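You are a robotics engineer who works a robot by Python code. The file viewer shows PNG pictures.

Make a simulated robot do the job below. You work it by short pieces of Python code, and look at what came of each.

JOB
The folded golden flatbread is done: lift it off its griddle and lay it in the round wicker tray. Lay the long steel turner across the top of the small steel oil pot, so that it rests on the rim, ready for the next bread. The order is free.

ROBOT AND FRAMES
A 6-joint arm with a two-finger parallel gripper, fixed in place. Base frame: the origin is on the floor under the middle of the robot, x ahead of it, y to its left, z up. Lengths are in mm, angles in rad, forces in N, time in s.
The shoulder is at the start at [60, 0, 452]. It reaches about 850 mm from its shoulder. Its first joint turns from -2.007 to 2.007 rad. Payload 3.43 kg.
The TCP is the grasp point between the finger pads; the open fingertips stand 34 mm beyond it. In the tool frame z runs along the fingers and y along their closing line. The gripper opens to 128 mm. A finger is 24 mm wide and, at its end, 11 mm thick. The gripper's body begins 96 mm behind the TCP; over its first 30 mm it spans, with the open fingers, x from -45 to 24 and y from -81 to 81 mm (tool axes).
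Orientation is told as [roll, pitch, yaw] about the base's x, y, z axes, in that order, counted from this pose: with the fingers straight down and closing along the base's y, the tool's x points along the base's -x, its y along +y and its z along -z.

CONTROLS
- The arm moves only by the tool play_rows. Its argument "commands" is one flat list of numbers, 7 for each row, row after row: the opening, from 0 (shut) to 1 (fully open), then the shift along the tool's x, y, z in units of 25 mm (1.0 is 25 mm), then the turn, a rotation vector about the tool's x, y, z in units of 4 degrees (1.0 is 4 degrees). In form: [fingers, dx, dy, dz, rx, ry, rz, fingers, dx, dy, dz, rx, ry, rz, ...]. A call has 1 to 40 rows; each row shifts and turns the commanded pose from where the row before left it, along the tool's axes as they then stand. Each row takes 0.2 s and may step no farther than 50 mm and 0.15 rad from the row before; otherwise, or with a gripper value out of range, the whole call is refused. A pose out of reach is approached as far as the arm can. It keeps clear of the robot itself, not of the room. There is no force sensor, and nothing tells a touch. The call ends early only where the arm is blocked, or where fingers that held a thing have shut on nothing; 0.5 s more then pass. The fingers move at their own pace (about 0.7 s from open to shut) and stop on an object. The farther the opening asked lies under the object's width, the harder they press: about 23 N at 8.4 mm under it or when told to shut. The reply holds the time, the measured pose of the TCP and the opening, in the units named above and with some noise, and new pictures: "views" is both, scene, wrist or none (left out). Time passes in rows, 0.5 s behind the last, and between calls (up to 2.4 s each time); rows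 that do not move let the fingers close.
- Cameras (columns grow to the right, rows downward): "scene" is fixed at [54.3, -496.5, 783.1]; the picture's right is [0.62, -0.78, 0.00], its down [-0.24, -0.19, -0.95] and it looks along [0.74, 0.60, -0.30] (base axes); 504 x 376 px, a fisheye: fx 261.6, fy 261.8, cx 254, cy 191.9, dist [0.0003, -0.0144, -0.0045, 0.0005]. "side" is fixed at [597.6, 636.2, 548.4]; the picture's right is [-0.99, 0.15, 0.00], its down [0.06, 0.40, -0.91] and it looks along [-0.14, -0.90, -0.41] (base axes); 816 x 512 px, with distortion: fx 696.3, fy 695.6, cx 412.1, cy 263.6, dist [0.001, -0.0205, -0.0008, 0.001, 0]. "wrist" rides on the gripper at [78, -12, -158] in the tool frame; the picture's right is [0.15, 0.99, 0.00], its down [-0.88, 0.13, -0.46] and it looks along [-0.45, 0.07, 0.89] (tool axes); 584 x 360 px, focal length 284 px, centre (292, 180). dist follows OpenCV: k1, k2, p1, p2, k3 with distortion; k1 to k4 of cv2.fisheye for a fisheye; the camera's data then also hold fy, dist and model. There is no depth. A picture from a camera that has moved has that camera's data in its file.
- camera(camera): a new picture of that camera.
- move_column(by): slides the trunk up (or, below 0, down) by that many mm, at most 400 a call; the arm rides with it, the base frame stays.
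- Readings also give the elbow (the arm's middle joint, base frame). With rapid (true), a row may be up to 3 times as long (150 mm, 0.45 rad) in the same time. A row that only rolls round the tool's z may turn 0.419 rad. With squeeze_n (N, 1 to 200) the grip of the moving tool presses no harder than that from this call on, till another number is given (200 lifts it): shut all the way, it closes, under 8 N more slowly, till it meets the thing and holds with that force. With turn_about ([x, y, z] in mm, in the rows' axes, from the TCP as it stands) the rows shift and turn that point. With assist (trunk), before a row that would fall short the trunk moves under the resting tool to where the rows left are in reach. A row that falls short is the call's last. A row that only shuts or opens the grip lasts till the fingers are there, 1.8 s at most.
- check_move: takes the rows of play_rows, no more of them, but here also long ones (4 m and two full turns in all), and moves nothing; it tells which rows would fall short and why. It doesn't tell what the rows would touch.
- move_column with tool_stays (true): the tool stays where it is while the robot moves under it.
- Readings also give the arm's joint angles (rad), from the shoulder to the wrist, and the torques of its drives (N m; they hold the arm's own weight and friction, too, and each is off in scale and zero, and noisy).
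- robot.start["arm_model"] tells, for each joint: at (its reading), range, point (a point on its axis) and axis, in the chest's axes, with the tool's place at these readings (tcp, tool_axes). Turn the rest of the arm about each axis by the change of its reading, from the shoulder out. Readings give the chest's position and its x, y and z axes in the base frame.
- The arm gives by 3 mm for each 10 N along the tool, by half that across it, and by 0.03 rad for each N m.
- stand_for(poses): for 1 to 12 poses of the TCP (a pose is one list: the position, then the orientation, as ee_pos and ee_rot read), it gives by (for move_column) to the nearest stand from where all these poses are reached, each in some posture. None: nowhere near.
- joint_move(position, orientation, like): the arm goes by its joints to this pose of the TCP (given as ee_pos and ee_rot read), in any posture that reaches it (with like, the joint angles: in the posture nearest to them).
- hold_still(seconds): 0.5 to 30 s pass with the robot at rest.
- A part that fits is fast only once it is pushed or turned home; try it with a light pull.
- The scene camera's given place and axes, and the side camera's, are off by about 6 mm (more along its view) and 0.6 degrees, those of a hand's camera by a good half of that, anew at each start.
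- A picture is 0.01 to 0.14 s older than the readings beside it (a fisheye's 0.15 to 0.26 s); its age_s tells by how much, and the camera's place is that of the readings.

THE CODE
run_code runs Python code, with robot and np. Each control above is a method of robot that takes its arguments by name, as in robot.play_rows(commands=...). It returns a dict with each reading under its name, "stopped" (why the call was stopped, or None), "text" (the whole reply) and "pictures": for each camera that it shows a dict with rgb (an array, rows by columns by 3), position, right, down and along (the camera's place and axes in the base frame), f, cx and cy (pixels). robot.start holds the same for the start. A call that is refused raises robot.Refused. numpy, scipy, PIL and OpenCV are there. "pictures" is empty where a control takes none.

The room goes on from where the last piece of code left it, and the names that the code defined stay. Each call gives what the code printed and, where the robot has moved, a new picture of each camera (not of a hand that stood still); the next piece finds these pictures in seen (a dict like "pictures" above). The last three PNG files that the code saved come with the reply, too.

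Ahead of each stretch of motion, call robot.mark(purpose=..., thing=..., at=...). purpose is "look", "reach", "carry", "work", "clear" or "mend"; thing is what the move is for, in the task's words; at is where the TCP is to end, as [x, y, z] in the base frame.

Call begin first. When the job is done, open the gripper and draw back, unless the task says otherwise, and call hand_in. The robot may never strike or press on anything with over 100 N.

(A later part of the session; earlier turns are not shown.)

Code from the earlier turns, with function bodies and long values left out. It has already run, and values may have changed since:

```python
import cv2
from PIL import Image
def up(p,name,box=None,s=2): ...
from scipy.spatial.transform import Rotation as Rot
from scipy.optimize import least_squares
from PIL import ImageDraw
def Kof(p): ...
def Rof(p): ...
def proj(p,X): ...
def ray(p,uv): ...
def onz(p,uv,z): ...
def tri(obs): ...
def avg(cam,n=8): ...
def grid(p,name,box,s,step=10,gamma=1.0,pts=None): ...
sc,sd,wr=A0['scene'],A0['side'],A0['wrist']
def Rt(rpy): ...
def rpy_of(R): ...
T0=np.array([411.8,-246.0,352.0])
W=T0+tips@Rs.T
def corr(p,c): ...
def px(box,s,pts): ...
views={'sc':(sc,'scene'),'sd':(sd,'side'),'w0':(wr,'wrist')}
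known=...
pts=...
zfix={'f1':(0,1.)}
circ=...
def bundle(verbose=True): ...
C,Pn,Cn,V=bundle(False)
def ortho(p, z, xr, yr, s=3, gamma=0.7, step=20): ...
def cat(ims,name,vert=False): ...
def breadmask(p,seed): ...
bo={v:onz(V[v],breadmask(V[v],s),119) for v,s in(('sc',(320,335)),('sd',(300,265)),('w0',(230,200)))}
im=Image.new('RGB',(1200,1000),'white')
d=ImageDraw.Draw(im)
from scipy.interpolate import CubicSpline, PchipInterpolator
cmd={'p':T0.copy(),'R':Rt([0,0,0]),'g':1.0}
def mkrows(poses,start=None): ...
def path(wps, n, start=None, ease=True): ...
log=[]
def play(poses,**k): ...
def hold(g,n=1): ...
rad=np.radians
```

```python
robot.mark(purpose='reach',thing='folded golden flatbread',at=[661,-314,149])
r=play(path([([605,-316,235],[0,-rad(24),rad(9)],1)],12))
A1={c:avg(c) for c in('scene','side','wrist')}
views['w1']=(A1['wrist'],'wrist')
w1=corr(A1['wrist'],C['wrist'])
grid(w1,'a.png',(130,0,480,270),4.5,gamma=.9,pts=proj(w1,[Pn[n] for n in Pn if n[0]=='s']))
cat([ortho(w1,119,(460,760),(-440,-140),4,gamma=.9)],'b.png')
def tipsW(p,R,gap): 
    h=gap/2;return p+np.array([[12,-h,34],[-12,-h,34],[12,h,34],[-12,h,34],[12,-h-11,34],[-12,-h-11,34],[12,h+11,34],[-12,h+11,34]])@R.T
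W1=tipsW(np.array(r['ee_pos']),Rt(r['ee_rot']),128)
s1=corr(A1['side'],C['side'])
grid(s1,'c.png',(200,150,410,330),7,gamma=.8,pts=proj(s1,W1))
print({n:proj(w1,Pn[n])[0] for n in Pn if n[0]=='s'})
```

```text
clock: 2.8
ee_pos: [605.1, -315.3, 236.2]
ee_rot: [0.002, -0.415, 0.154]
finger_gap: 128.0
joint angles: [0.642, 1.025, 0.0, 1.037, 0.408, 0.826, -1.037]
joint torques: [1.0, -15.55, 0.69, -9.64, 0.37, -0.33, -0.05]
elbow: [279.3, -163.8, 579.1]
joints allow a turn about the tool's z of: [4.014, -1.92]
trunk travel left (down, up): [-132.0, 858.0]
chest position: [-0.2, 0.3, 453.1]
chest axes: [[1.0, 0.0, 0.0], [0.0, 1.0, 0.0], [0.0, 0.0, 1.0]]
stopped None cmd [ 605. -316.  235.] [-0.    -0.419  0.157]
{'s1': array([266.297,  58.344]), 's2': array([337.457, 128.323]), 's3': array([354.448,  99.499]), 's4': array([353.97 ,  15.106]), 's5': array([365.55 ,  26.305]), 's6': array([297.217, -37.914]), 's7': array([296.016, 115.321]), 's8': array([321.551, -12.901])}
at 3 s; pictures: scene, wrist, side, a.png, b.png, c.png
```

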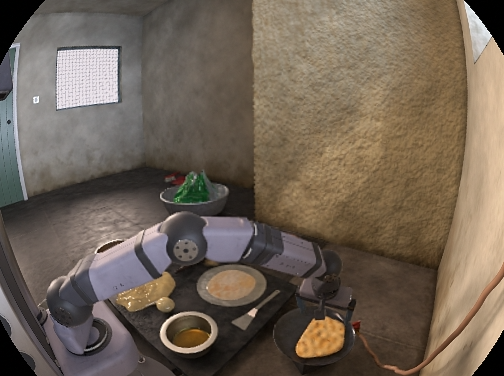

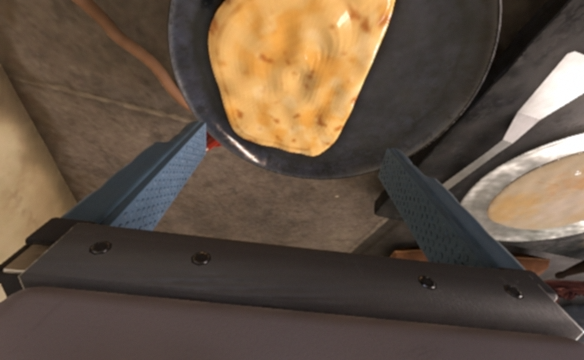

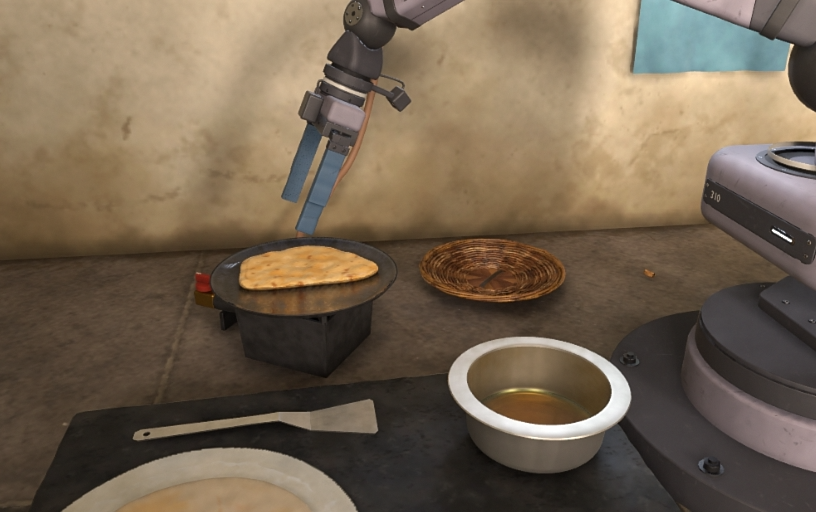

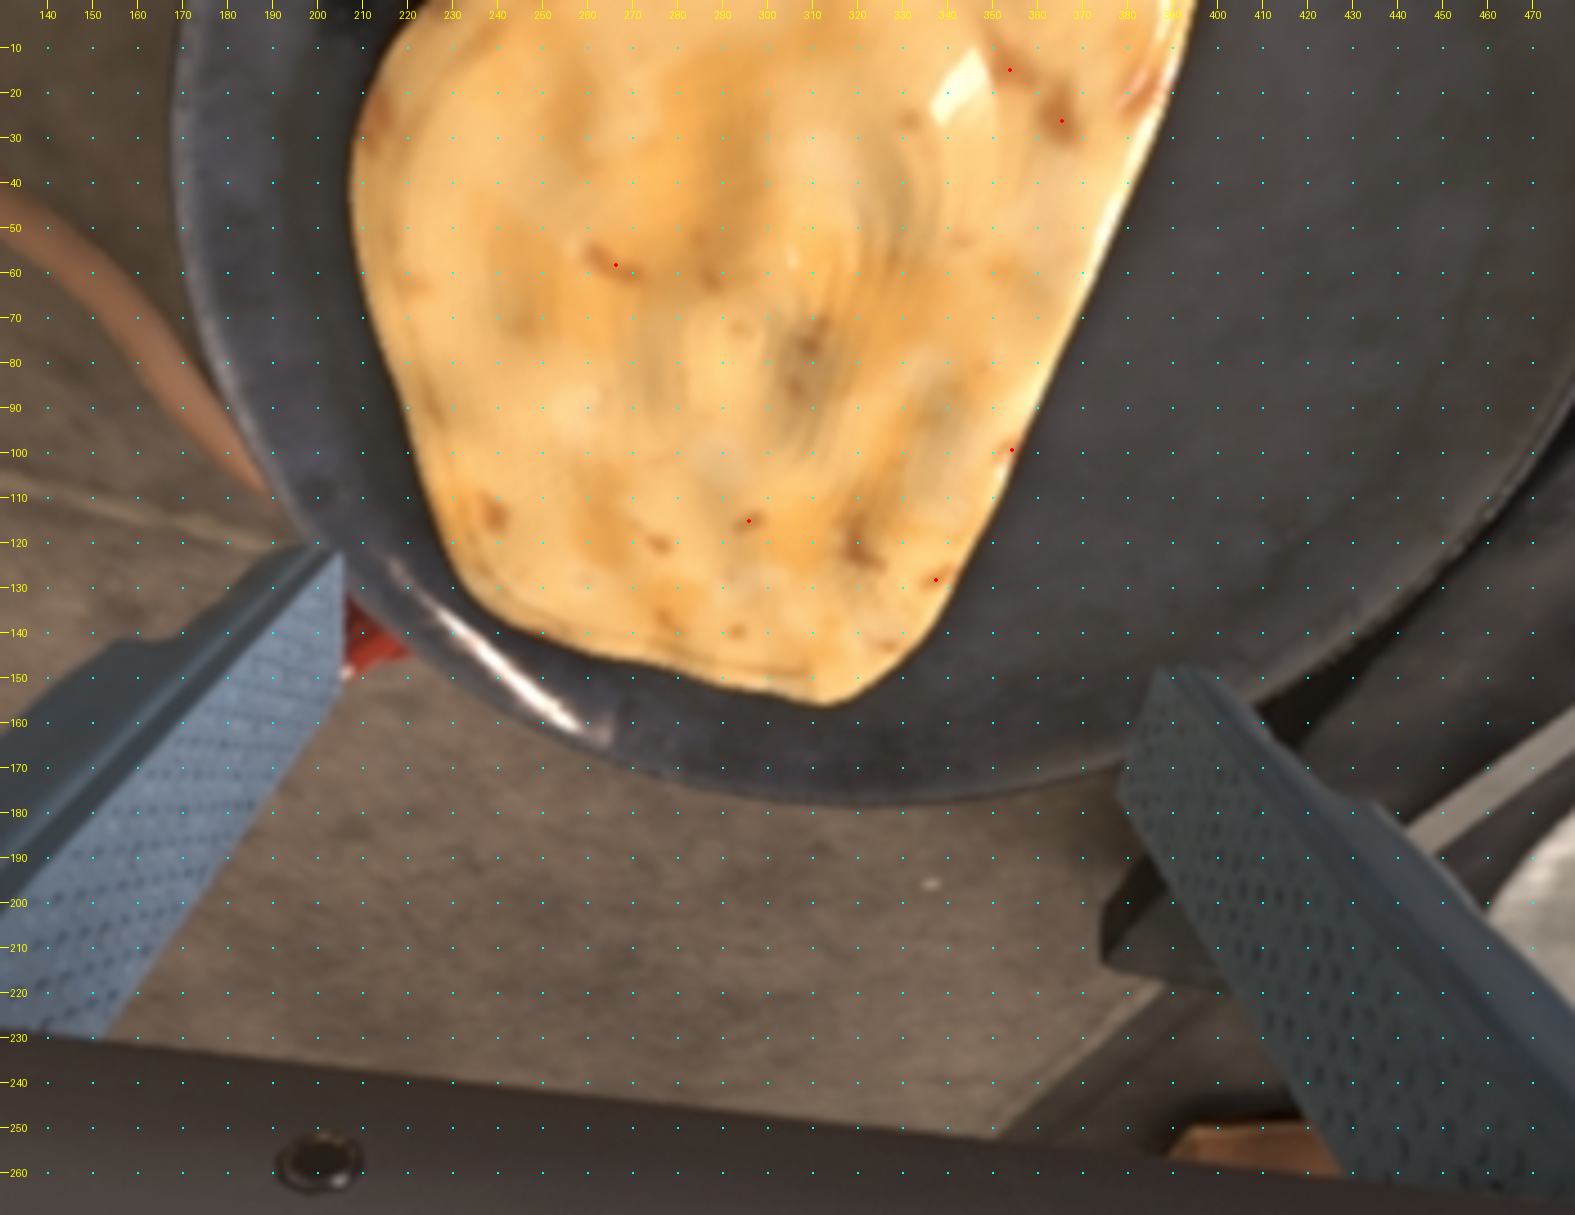

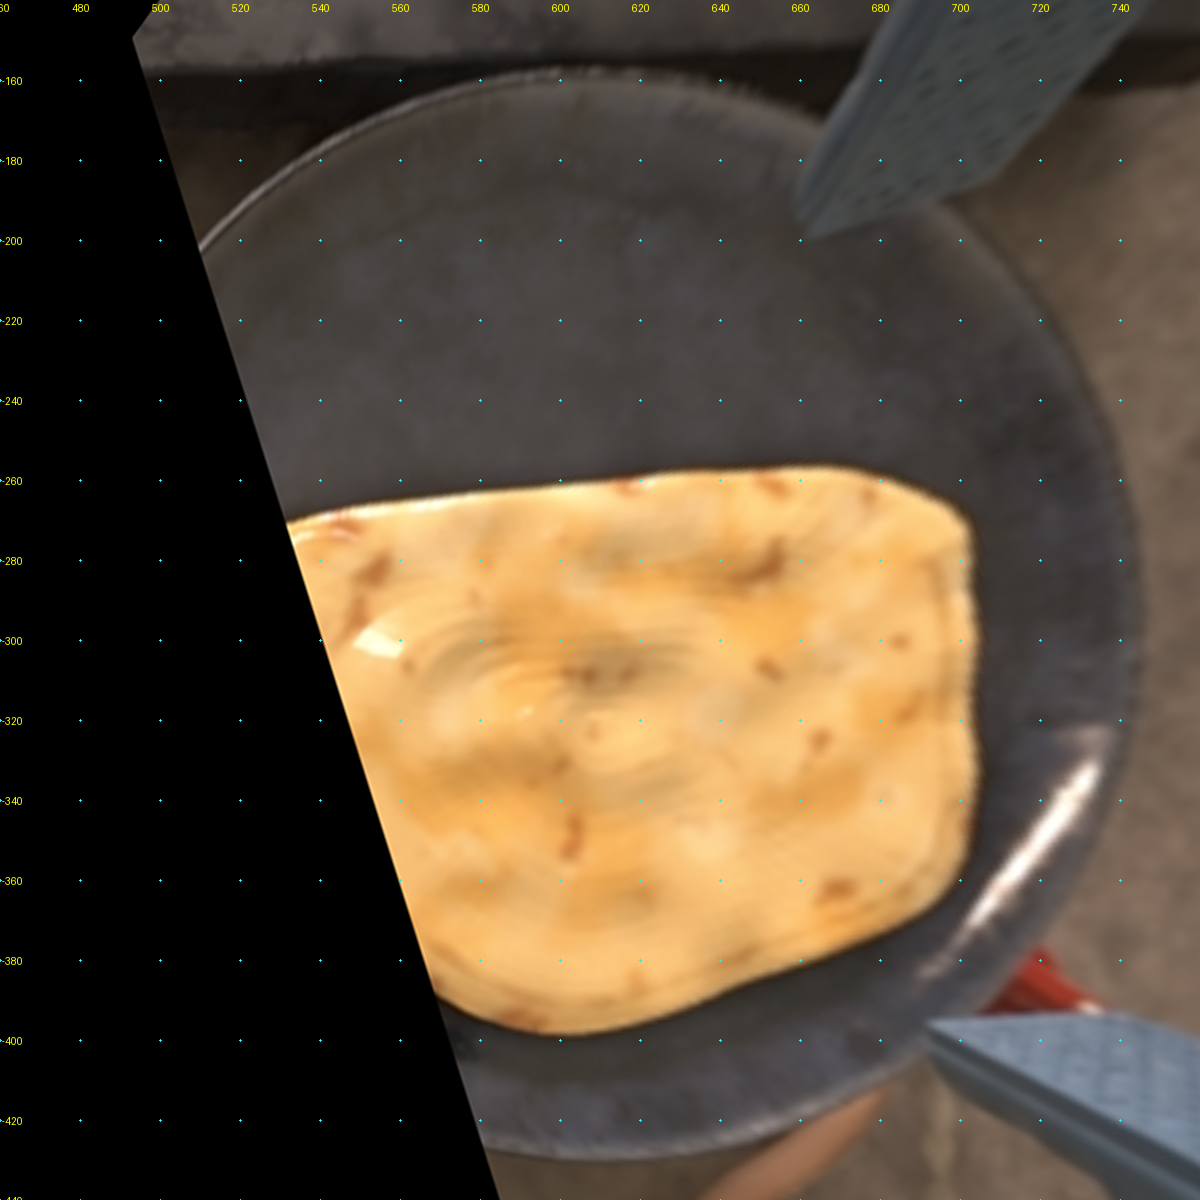

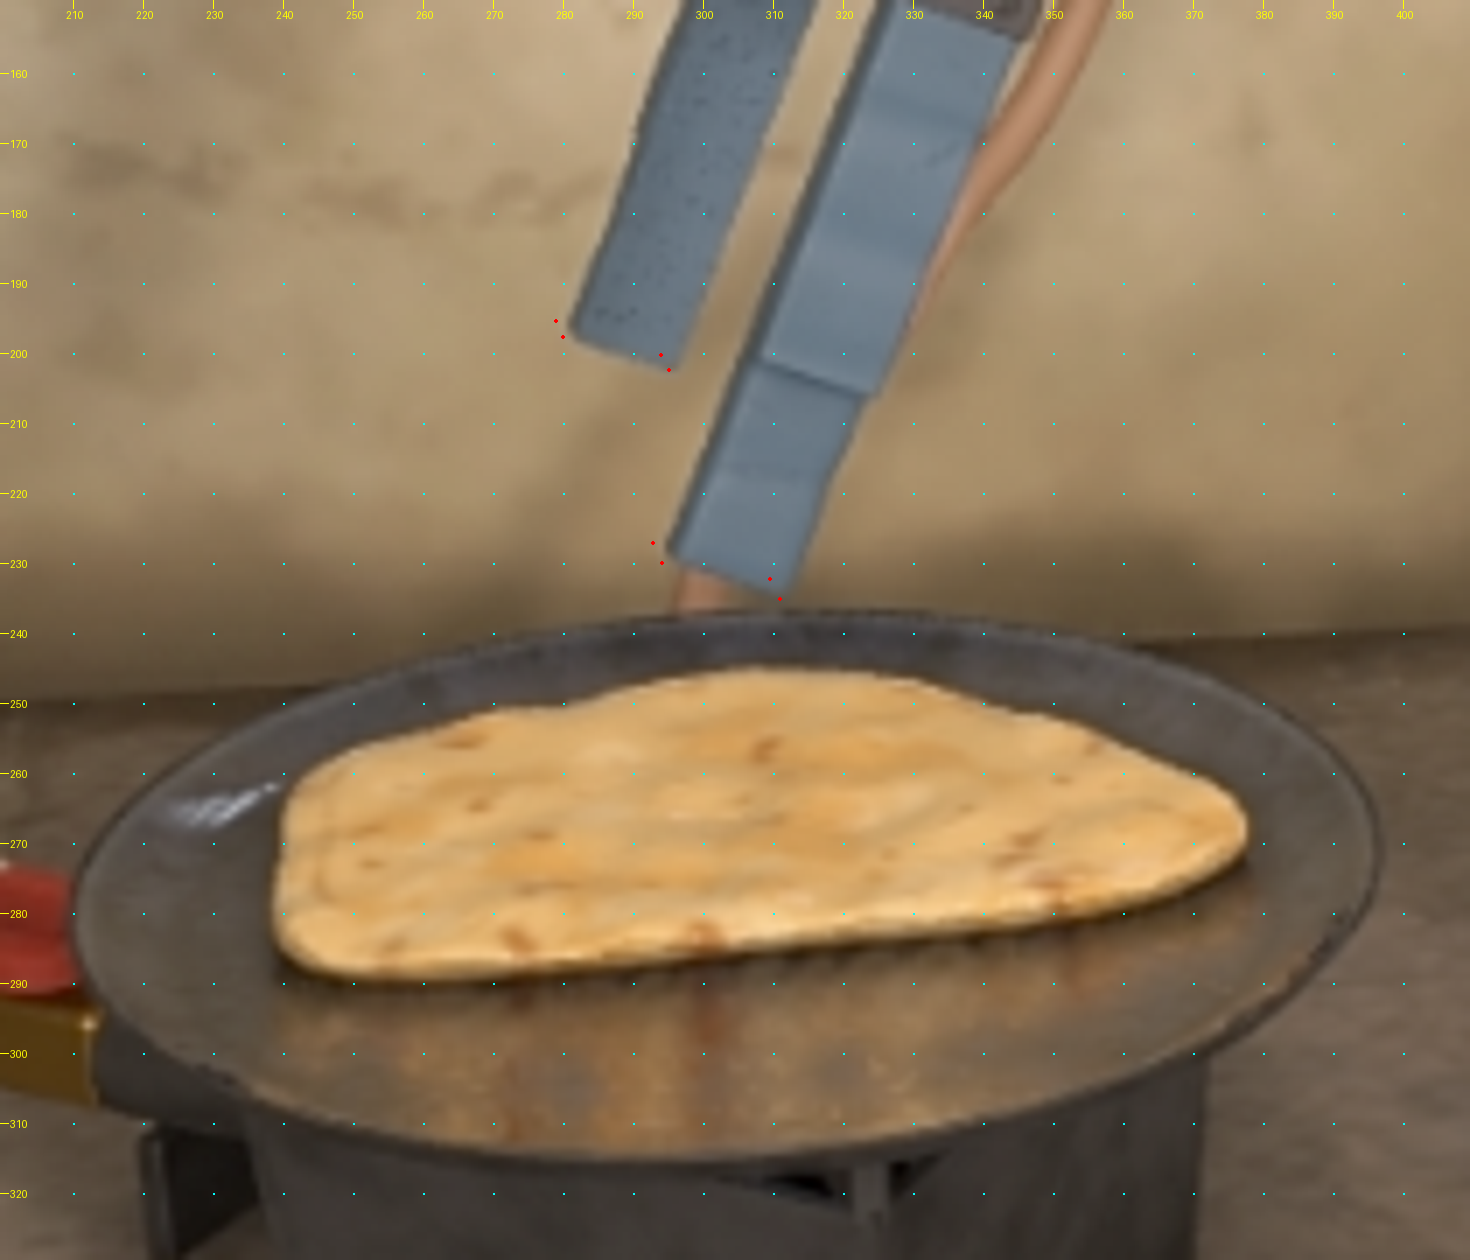

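```python
for n,uv in {'s1':(265.5,58),'s2':(338,128),'s3':(354.3,99.3),'s5':(364.6,26),'s7':(296.3,115.3)}.items(): pts[n].append(('w1',uv))
pts['s10']=[('w1',(239.3,114.3)),('sd',(265.3,255.2)),('sc',(340.5,328.5))]
pts['s11']=[('w1',(276,120.3)),('sd',(267.7,264.5))]
pts['s12']=[('w1',(293.3,139.8)),('sd',(252.4,272.9))]
pts['s13']=[('w1',(326.3,143)),('sd',(255.3,284.8))]
pts['s14']=[('w1',(320.2,122)),('w0',(252.5,234)),('sc',(316.7,323.3))]
pts['s15']=[('w1',(331.7,26)),('w0',(240.7,187.5)),('sd',(337.3,265))]
pts['valve']=[('w1',(206.3,148.8)),('sc',(358.8,320.3)),('sd',(196.5,272.5))]
del pts['valve']
known+=[('sd',W1[0],(296.2,202.6),.6),('sd',W1[1],(280.6,197.8),.6),('sd',W1[6],(312.2,235),.6),('sd',W1[7],(295,229.7),.6)]
circ['grid'][1]['w1']=px((130,0),4.5,[(173,40),(172,200),(200,360),(260,500),(430,676),(560,748),(700,793),(850,809),(1000,797),(1300,693),(1420,607),(1520,497)])
C,Pn,Cn,V=bundle()
def contour(p,seed,thr=135):
    return breadmask(p,seed)
B1=onz(V['w1'],breadmask(V['w1'],(290,80)),118)[:,:2]
def strip(B,yaw,s,a=-4,b=12):
    u=np.array([np.cos(yaw),np.sin(yaw)]);v=np.array([-u[1],u[0]]);c=np.array([609.5,-320.5])
    U=(B-c)@u;Vv=(B-c)@v;m=(U>s+a)&(U<s+b)
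    lo,hi=Vv[m].min(),Vv[m].max();mid=c+u*s+v*(lo+hi)/2
    return hi-lo,mid,np.linalg.norm(mid-v*64-Cn['grid'][:2]),np.linalg.norm(mid-v*75-Cn['grid'][:2])
for yw in(6,10,14):
    for s in(45,50,55,60,65): print(yw,s,strip(B1,rad(yw),s))
s1=corr(A1['scene'],C['scene'])
grid(s1,'a.png',(215,270,300,340),14,gamma=.7)
grid(V['w1'],'b.png',(420,30,584,210),6,gamma=.9,pts=proj(V['w1'],[Pn[n] for n in('bt-','br+','br-','n+','n-')]))
```

```text
{'scene': array([-3.231,  2.253, -3.816,  0.004, -0.006, -0.014]), 'side': array([ 1.694,  1.32 , -1.288, -0.001,  0.001,  0.008]), 'wrist': array([-2.25 ,  0.849,  1.41 ,  0.009,  0.001, -0.003])}
bt+ [536.5   4.3  55.9] [1.1 2.3 1.8]
bt- [536.4 -60.8  55.6] [1.  2.1 1.6]
br+ [609.9  -9.8  56.6] [1.1 1.3 1.2]
br- [610.5 -45.4  56. ] [1.  1.3 1.2]
n+ [644.9 -19.   65.9] [1.  1.3 1.1]
n- [645.8 -36.9  65.6] [1.  1.2 1.1]
s1 [ 602.1 -349.4  122.2] [0.8 0.8 1. ]
s2 [ 653.4 -261.9  120.9] [0.8 0.9 0.9]
s3 [ 617.  -261.   119.6] [0.7 0.8 0.9]
s4 [ 549.3 -294.8  122.4] [0.8 1.  1.1]
s5 [ 553.8 -283.7  122.8] [0.6 0.7 0.9]
s6 [ 531.6 -343.8  121. ] [0.8 1.2 1.2]
s7 [ 649.8 -307.9  123.3] [0.8 0.8 0.9]
s8 [ 539.7 -323.7  122.7] [0.8 1.1 1.1]
f1 [ 514.8 -316.6    0.1] [1.  1.2 0.8]
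s10 [ 668.  -362.1  122.7] [0.9 0.9 1. ]
s11 [ 663.  -325.3  123. ] [0.9 0.9 1. ]
s12 [ 684.  -300.8  121.8] [0.9 1.  1. ]
s13 [ 678.3 -264.7  119.7] [0.9 1.  0.9]
s14 [ 650.6 -282.2  122.2] [2.8 1.1 3.5]
s15 [ 561.  -307.4  124.2] [0.6 0.7 1. ]
{'pot': array([364.542,  32.997, 126.135,  97.481]), 'grid': array([ 609.788, -293.687,  123.618,  134.793]), 'tray': array([ 276.497, -480.255,   26.557,  134.179])}
[('priorscene', 2.0), ('priorwrist', 2.0), ('br+w0', 1.3), ('s1sc', 1.6), ('gridsd', 1.7), ('gridw1', 2.4)]
6 45 (np.float64(125.59744780992119), array([ 654.587, -318.972]), np.float64(102.76352776866692), np.float64(112.89628459151007))
6 50 (np.float64(124.13904179944694), array([ 659.514, -318.011]), np.float64(104.50808210214132), np.float64(114.44418405492686))
6 55 (np.float64(122.70193016954295), array([ 664.436, -317.005]), np.float64(106.42122524107782), np.float64(116.14780621165208))
6 60 (np.float64(121.42296552496785), array([ 669.345, -315.884]), np.float64(108.43516136977124), np.float64(117.93975699519123))
6 65 (np.float64(119.1108052465172), array([ 674.252, -314.736]), np.float64(110.61987980557782), np.float64(119.89388426048906))
10 45 (np.float64(125.43127878422767), array([ 654.752, -317.99 ]), np.float64(103.78494839899237), np.float64(114.01154064409053))
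10 50 (np.float64(123.6762559886943), array([ 659.679, -317.143]), np.float64(105.83494246826052), np.float64(115.88280044281086))
10 55 (np.float64(121.97655370324392), array([ 664.558, -316.016]), np.float64(107.82570143564506), np.float64(117.67917906758942))
10 60 (np.float64(119.94830282719224), array([ 669.41 , -314.742]), np.float64(109.87931766576315), np.float64(119.52576117727456))
10 65 (np.float64(118.451030640293), array([ 674.297, -313.661]), np.float64(112.28566292796229), np.float64(121.7220801192205))
14 45 (np.float64(125.61249093714451), array([ 654.977, -316.887]), np.float64(104.6757468422012), np.float64(114.98591193920231))
14 50 (np.float64(123.575730994625), array([ 659.897, -315.953]), np.float64(106.86346564184291), np.float64(117.00768456529254))
14 55 (np.float64(121.42707862565942), array([ 664.783, -314.881]), np.float64(109.10917552868464), np.float64(119.07528010555299))
14 60 (np.float64(119.7058782758993), array([ 669.664, -313.792]), np.float64(111.51923339078832), np.float64(121.29875753697561))
14 65 (np.float64(118.06250924170766), array([ 674.532, -312.646]), np.float64(114.0468452386705), np.float64(123.63239285894292))
at 3 s; pictures: a.png, b.png
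```

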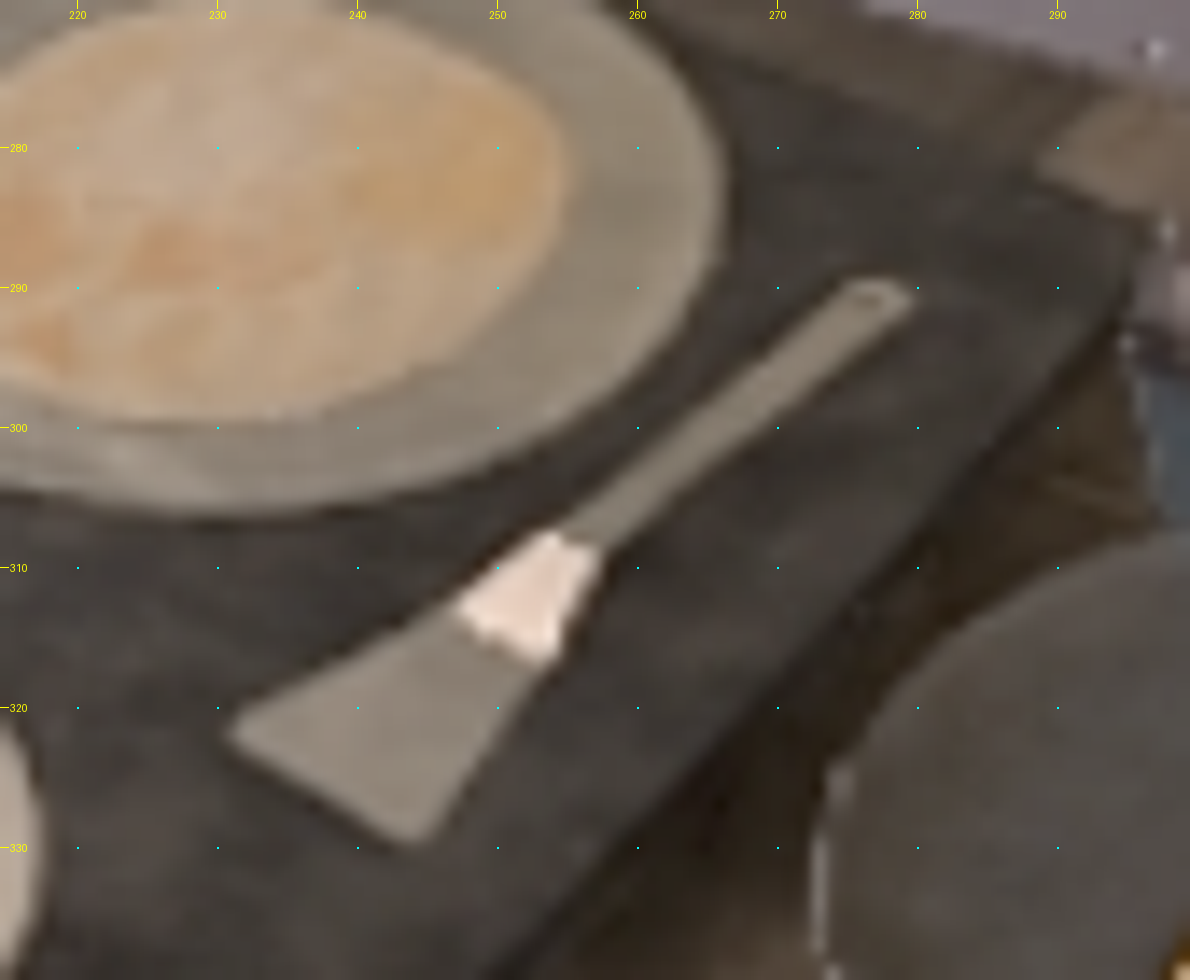

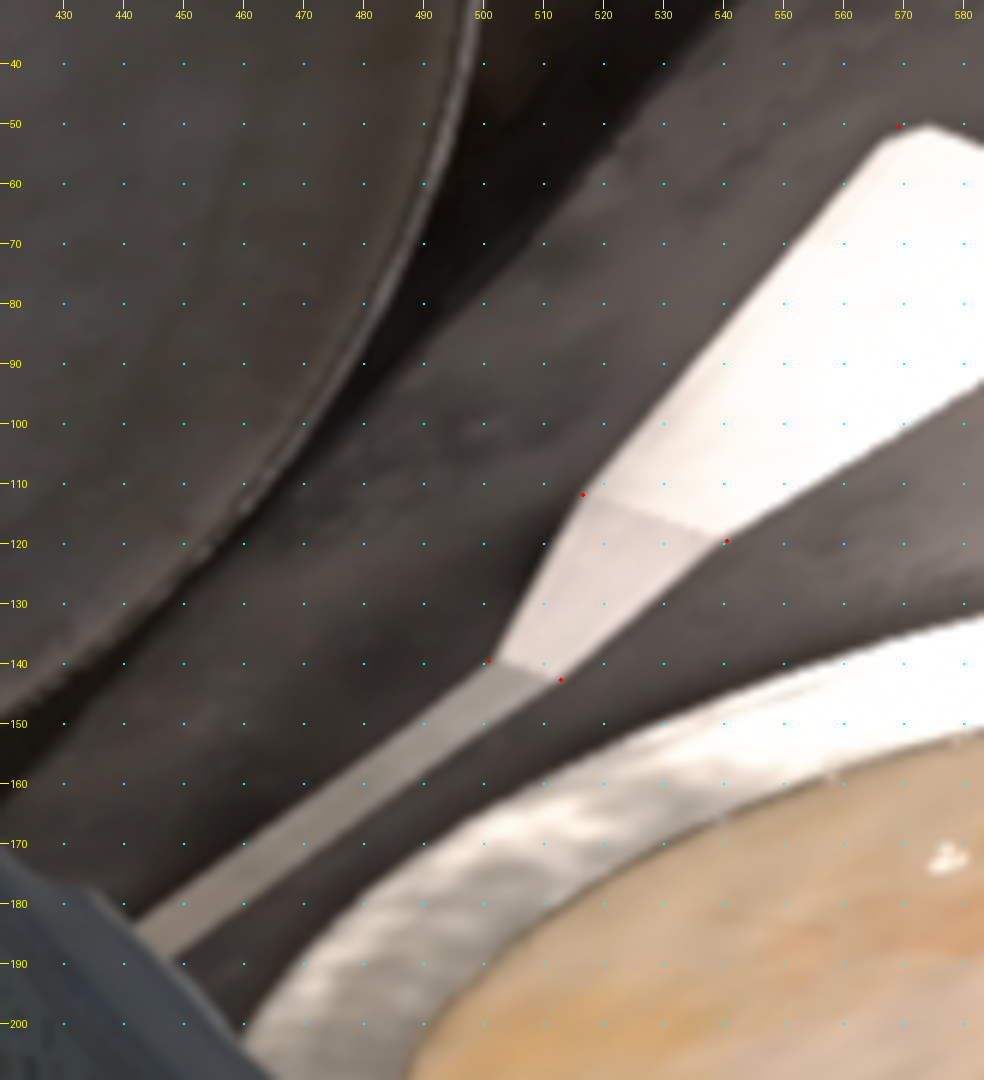

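```python
for n,uv in {'br-':(516.7,111.3),'br+':(540,119.3),'n-':(501.8,139.2),'n+':(512.5,142.7)}.items(): pts[n].append(('w1',uv))
pts['hole']=[('sc',(276.4,290.8)),('sd',(146,433.5))]
rpB=[0,-rad(29),rad(12)];RB=Rt(rpB)
def tcp_from_corner(c,R): return np.array(c,float)-R@[12,0,34]
pB=tcp_from_corner([664.7,-315.5,127],RB)
r=play(path([(pB+[-10,-1,22],[0,-rad(28.3),rad(11.6)],1),(pB,rpB,1)],8))
A2={c:avg(c,4) for c in('side','wrist')}
w2=corr(A2['wrist'],C['wrist']);views['w2']=(A2['wrist'],'wrist')
W2=tipsW(np.array(r['ee_pos']),Rt(r['ee_rot']),128);print(W2)
grid(w2,'a.png',(130,0,480,240),4.5,gamma=.9,pts=np.r_[proj(w2,[Pn[n] for n in Pn if n[0]=='s']),proj(w2,W2[:4]),proj(w2,W2[[0,2]]-[0,0,10])])
s1=corr(A2['side'],C['side'])
grid(s1,'c.png',(200,190,340,330),9,gamma=.8,pts=proj(s1,W2))
```

```text
clock: 4.9
ee_pos: [658.6, -317.5, 163.2]
ee_rot: [0.0, -0.508, 0.205]
finger_gap: 128.0
joint angles: [0.62, 1.381, 0.0, 0.614, 0.496, 0.852, -1.101]
joint torques: [0.87, -16.97, 0.73, -10.02, 0.44, -0.41, -0.08]
elbow: [304.3, -173.6, 472.4]
joints allow a turn about the tool's z of: [4.014, -1.92]
trunk travel left (down, up): [-132.0, 858.0]
chest position: [-0.2, 0.3, 453.1]
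chest axes: [[1.0, 0.0, 0.0], [0.0, 1.0, 0.0], [0.0, 0.0, 1.0]]
stopped None cmd [ 658.843 -316.745  162.555] [ 0.    -0.506  0.209]
[[ 677.556 -378.928  127.656]
 [ 698.086 -374.659  139.331]
 [ 651.499 -253.608  127.656]
 [ 672.029 -249.339  139.331]
 [ 679.795 -389.697  127.656]
 [ 700.325 -385.429  139.331]
 [ 649.26  -242.838  127.656]
 [ 669.79  -238.569  139.331]]
at 5 s; pictures: scene, wrist, side, a.png, c.png
```

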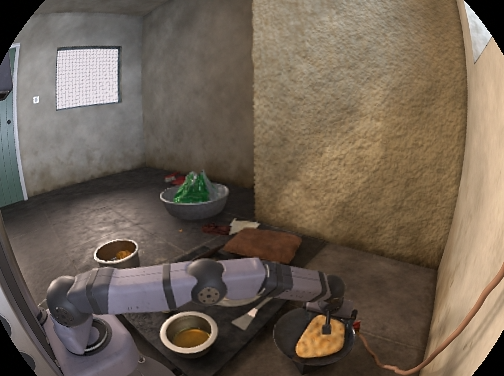

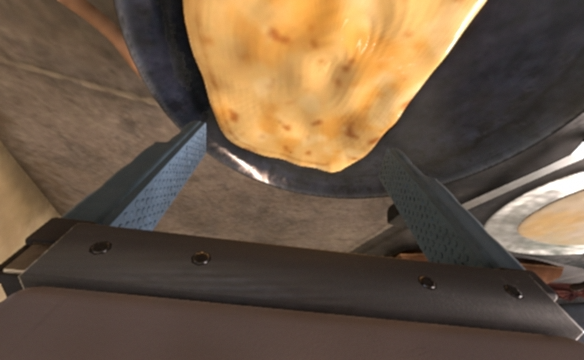

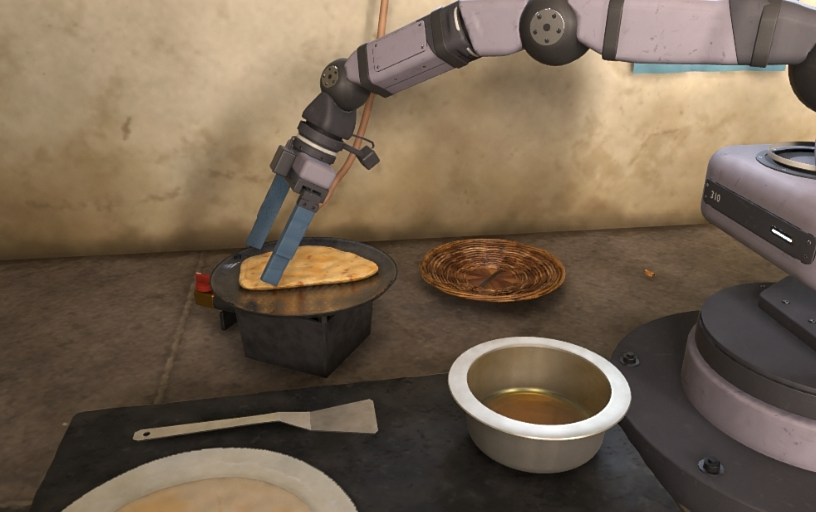

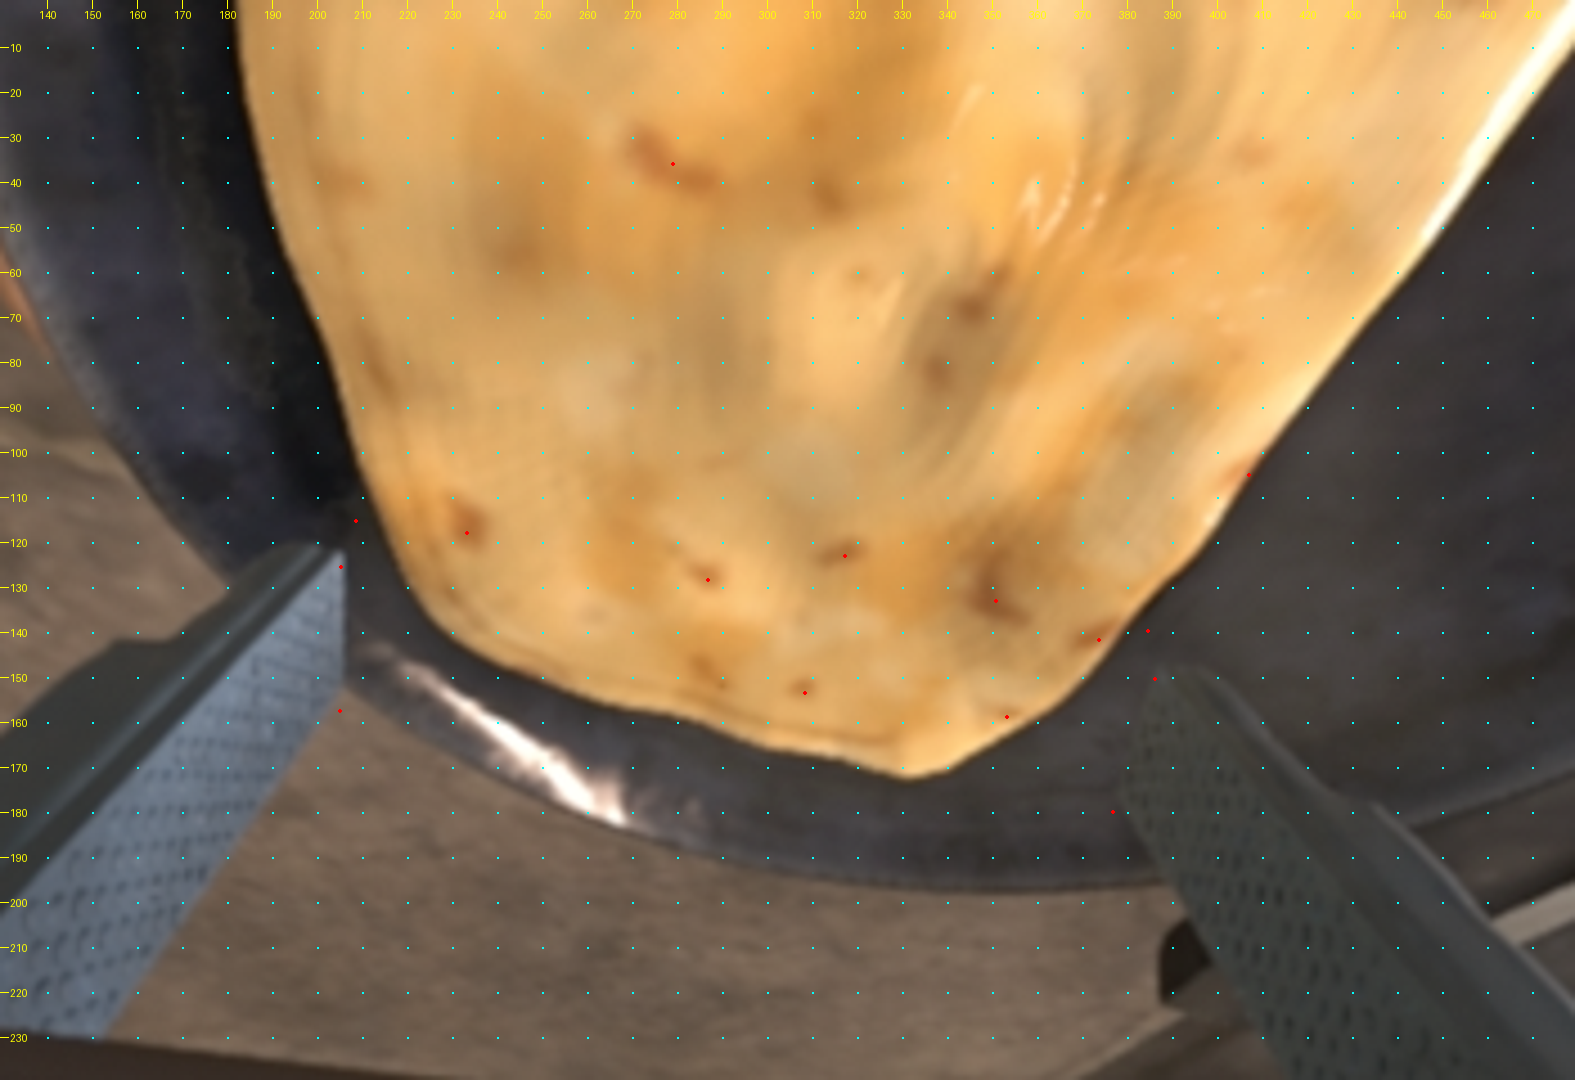

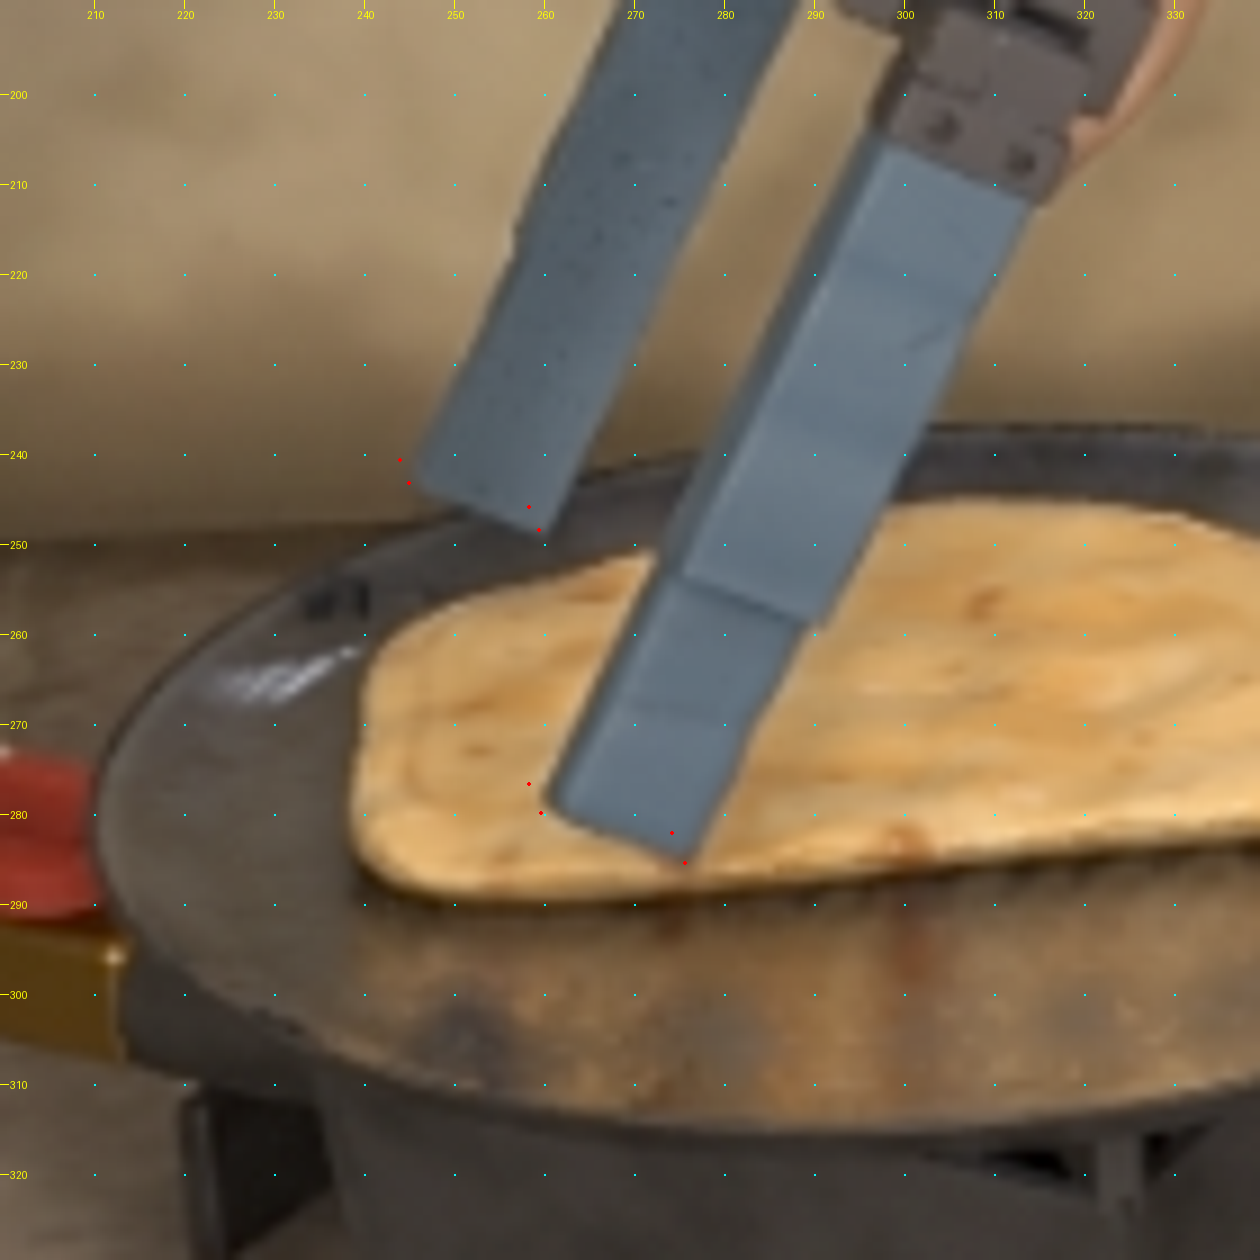

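```python
vB=RB[:,1];uB=np.array([np.cos(rpB[2]),np.sin(rpB[2]),0])
r=play(path([(pB+[0,0,-10]+vB*.5,rpB,1)],4))
def corner(r): return tipsW(np.array(r['ee_pos']),Rt(r['ee_rot']),r['finger_gap'])[[0,2]]
print(corner(r))
A3={c:avg(c,4) for c in('side','wrist')}
grid(A3['wrist'],'a.png',(130,0,480,240),4,gamma=.8)
grid(A3['side'],'c.png',(200,190,340,330),8,gamma=.8)
```

```text
clock: 6.1
ee_pos: [657.3, -315.9, 151.6]
ee_rot: [-0.001, -0.508, 0.205]
finger_gap: 128.0
joint angles: [0.62, 1.403, 0.0, 0.604, 0.503, 0.84, -1.11]
joint torques: [0.83, -17.1, 0.26, -10.16, 0.36, -0.3, -0.01]
elbow: [306.9, -173.4, 468.8]
joints allow a turn about the tool's z of: [4.014, -1.92]
trunk travel left (down, up): [-132.0, 858.0]
chest position: [-0.2, 0.3, 453.1]
chest axes: [[1.0, 0.0, 0.0], [0.0, 1.0, 0.0], [0.0, 0.0, 1.0]]
stopped None cmd [ 658.739 -316.256  152.555] [-0.    -0.506  0.209]
[[ 676.232 -377.367  116.112]
 [ 650.236 -252.035  116.   ]]
at 6 s; pictures: scene, wrist, side, a.png, c.png
```

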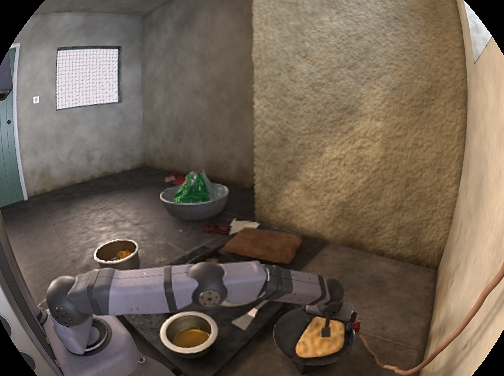

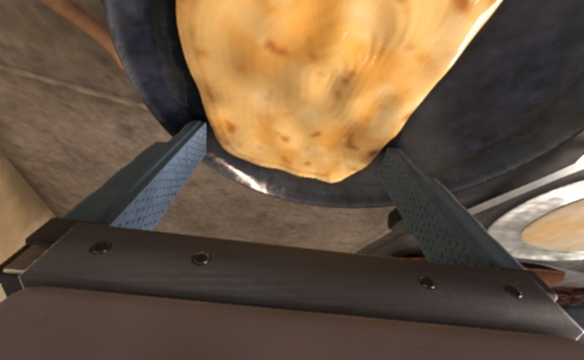

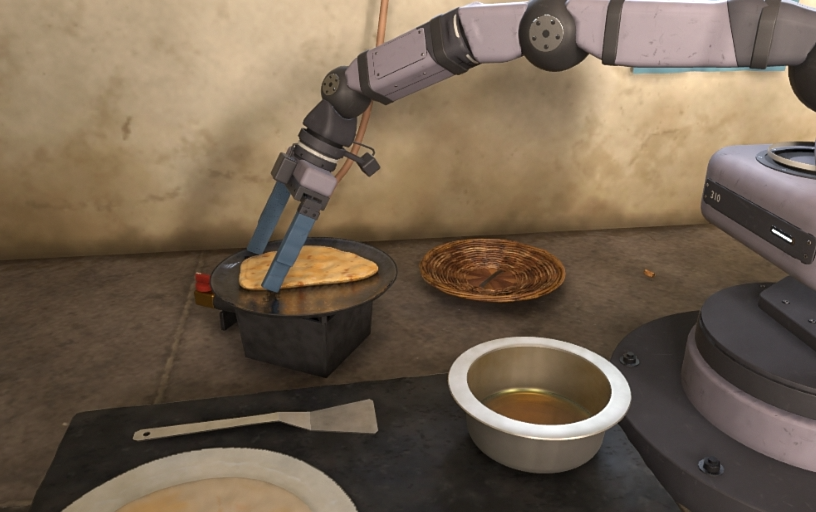

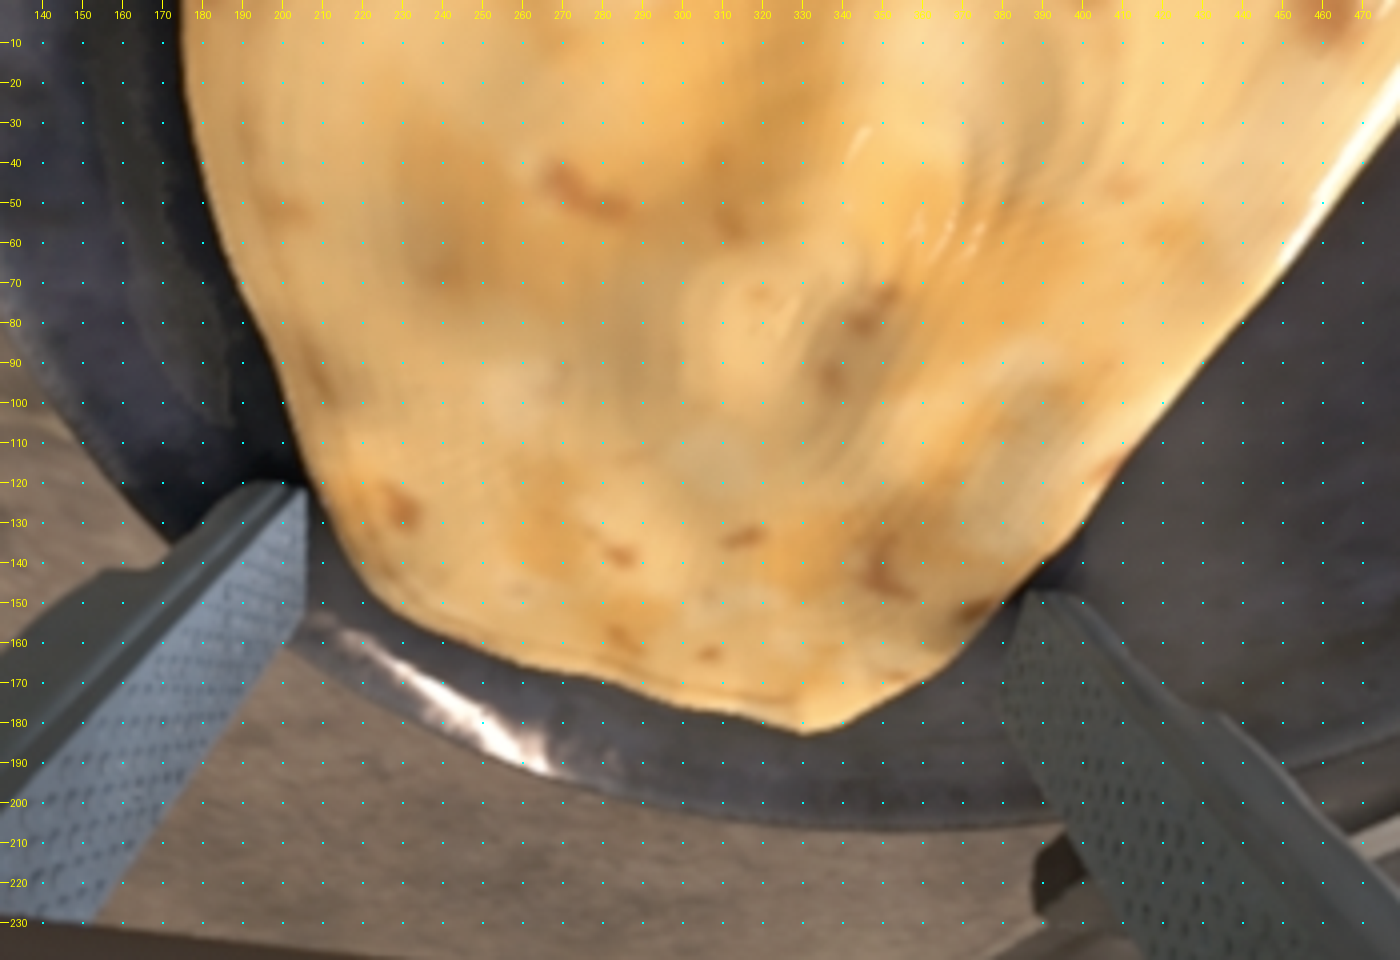

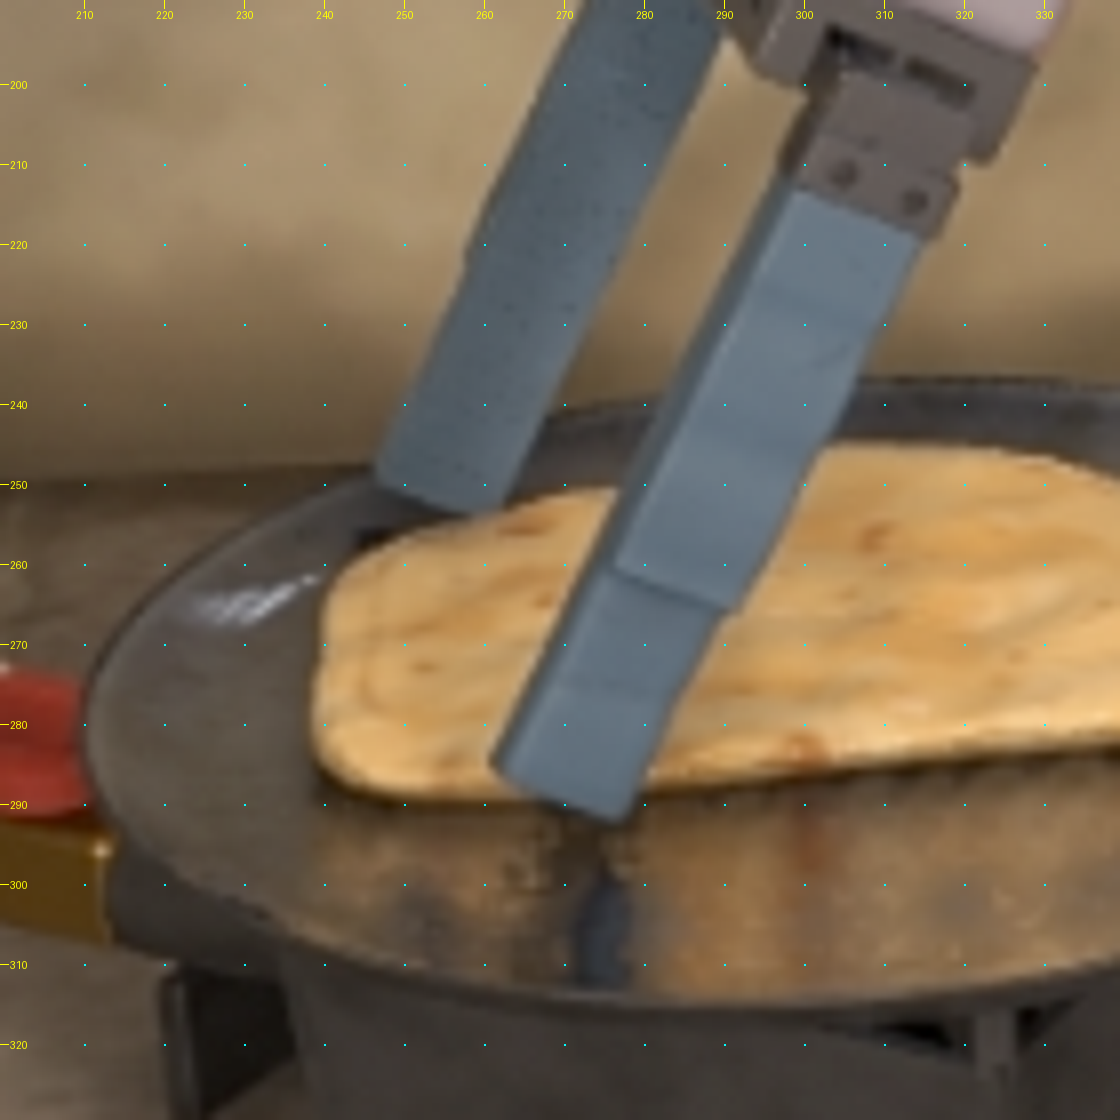

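```python
r=play(path([(cmd['p']+[0,0,-2.5]+vB*1.5,rpB,1)],2));print(corner(r))
if r['joint torques'][1]<-16.3:
    r=play(path([(cmd['p']+[0,0,-1.5]+vB*1,rpB,1)],1));print(corner(r))
A3={c:avg(c,4) for c in('side','wrist')}
grid(A3['wrist'],'a.png',(130,0,480,240),4,gamma=.8)
grid(A3['side'],'c.png',(200,190,340,330),8,gamma=.8)
```

```text
clock: 6.8
ee_pos: [657.6, -315.6, 149.8]
ee_rot: [-0.001, -0.51, 0.205]
finger_gap: 128.0
joint angles: [0.618, 1.403, 0.0, 0.611, 0.504, 0.831, -1.112]
joint torques: [0.94, -15.84, 0.78, -10.03, 0.3, -0.09, -0.08]
elbow: [302.8, -174.5, 467.1]
joints allow a turn about the tool's z of: [4.014, -1.92]
trunk travel left (down, up): [-132.0, 858.0]
chest position: [-0.3, 0.3, 453.2]
chest axes: [[1.0, 0.0, 0.0002], [0.0, 1.0, -0.0001], [-0.0002, 0.0001, 1.0]]
stopped None cmd [ 658.427 -314.789  150.055] [-0.    -0.506  0.209]
[[ 676.601 -377.053  114.324]
 [ 650.606 -251.72   114.213]]
at 7 s; pictures: scene, wrist, side, a.png, c.png
```

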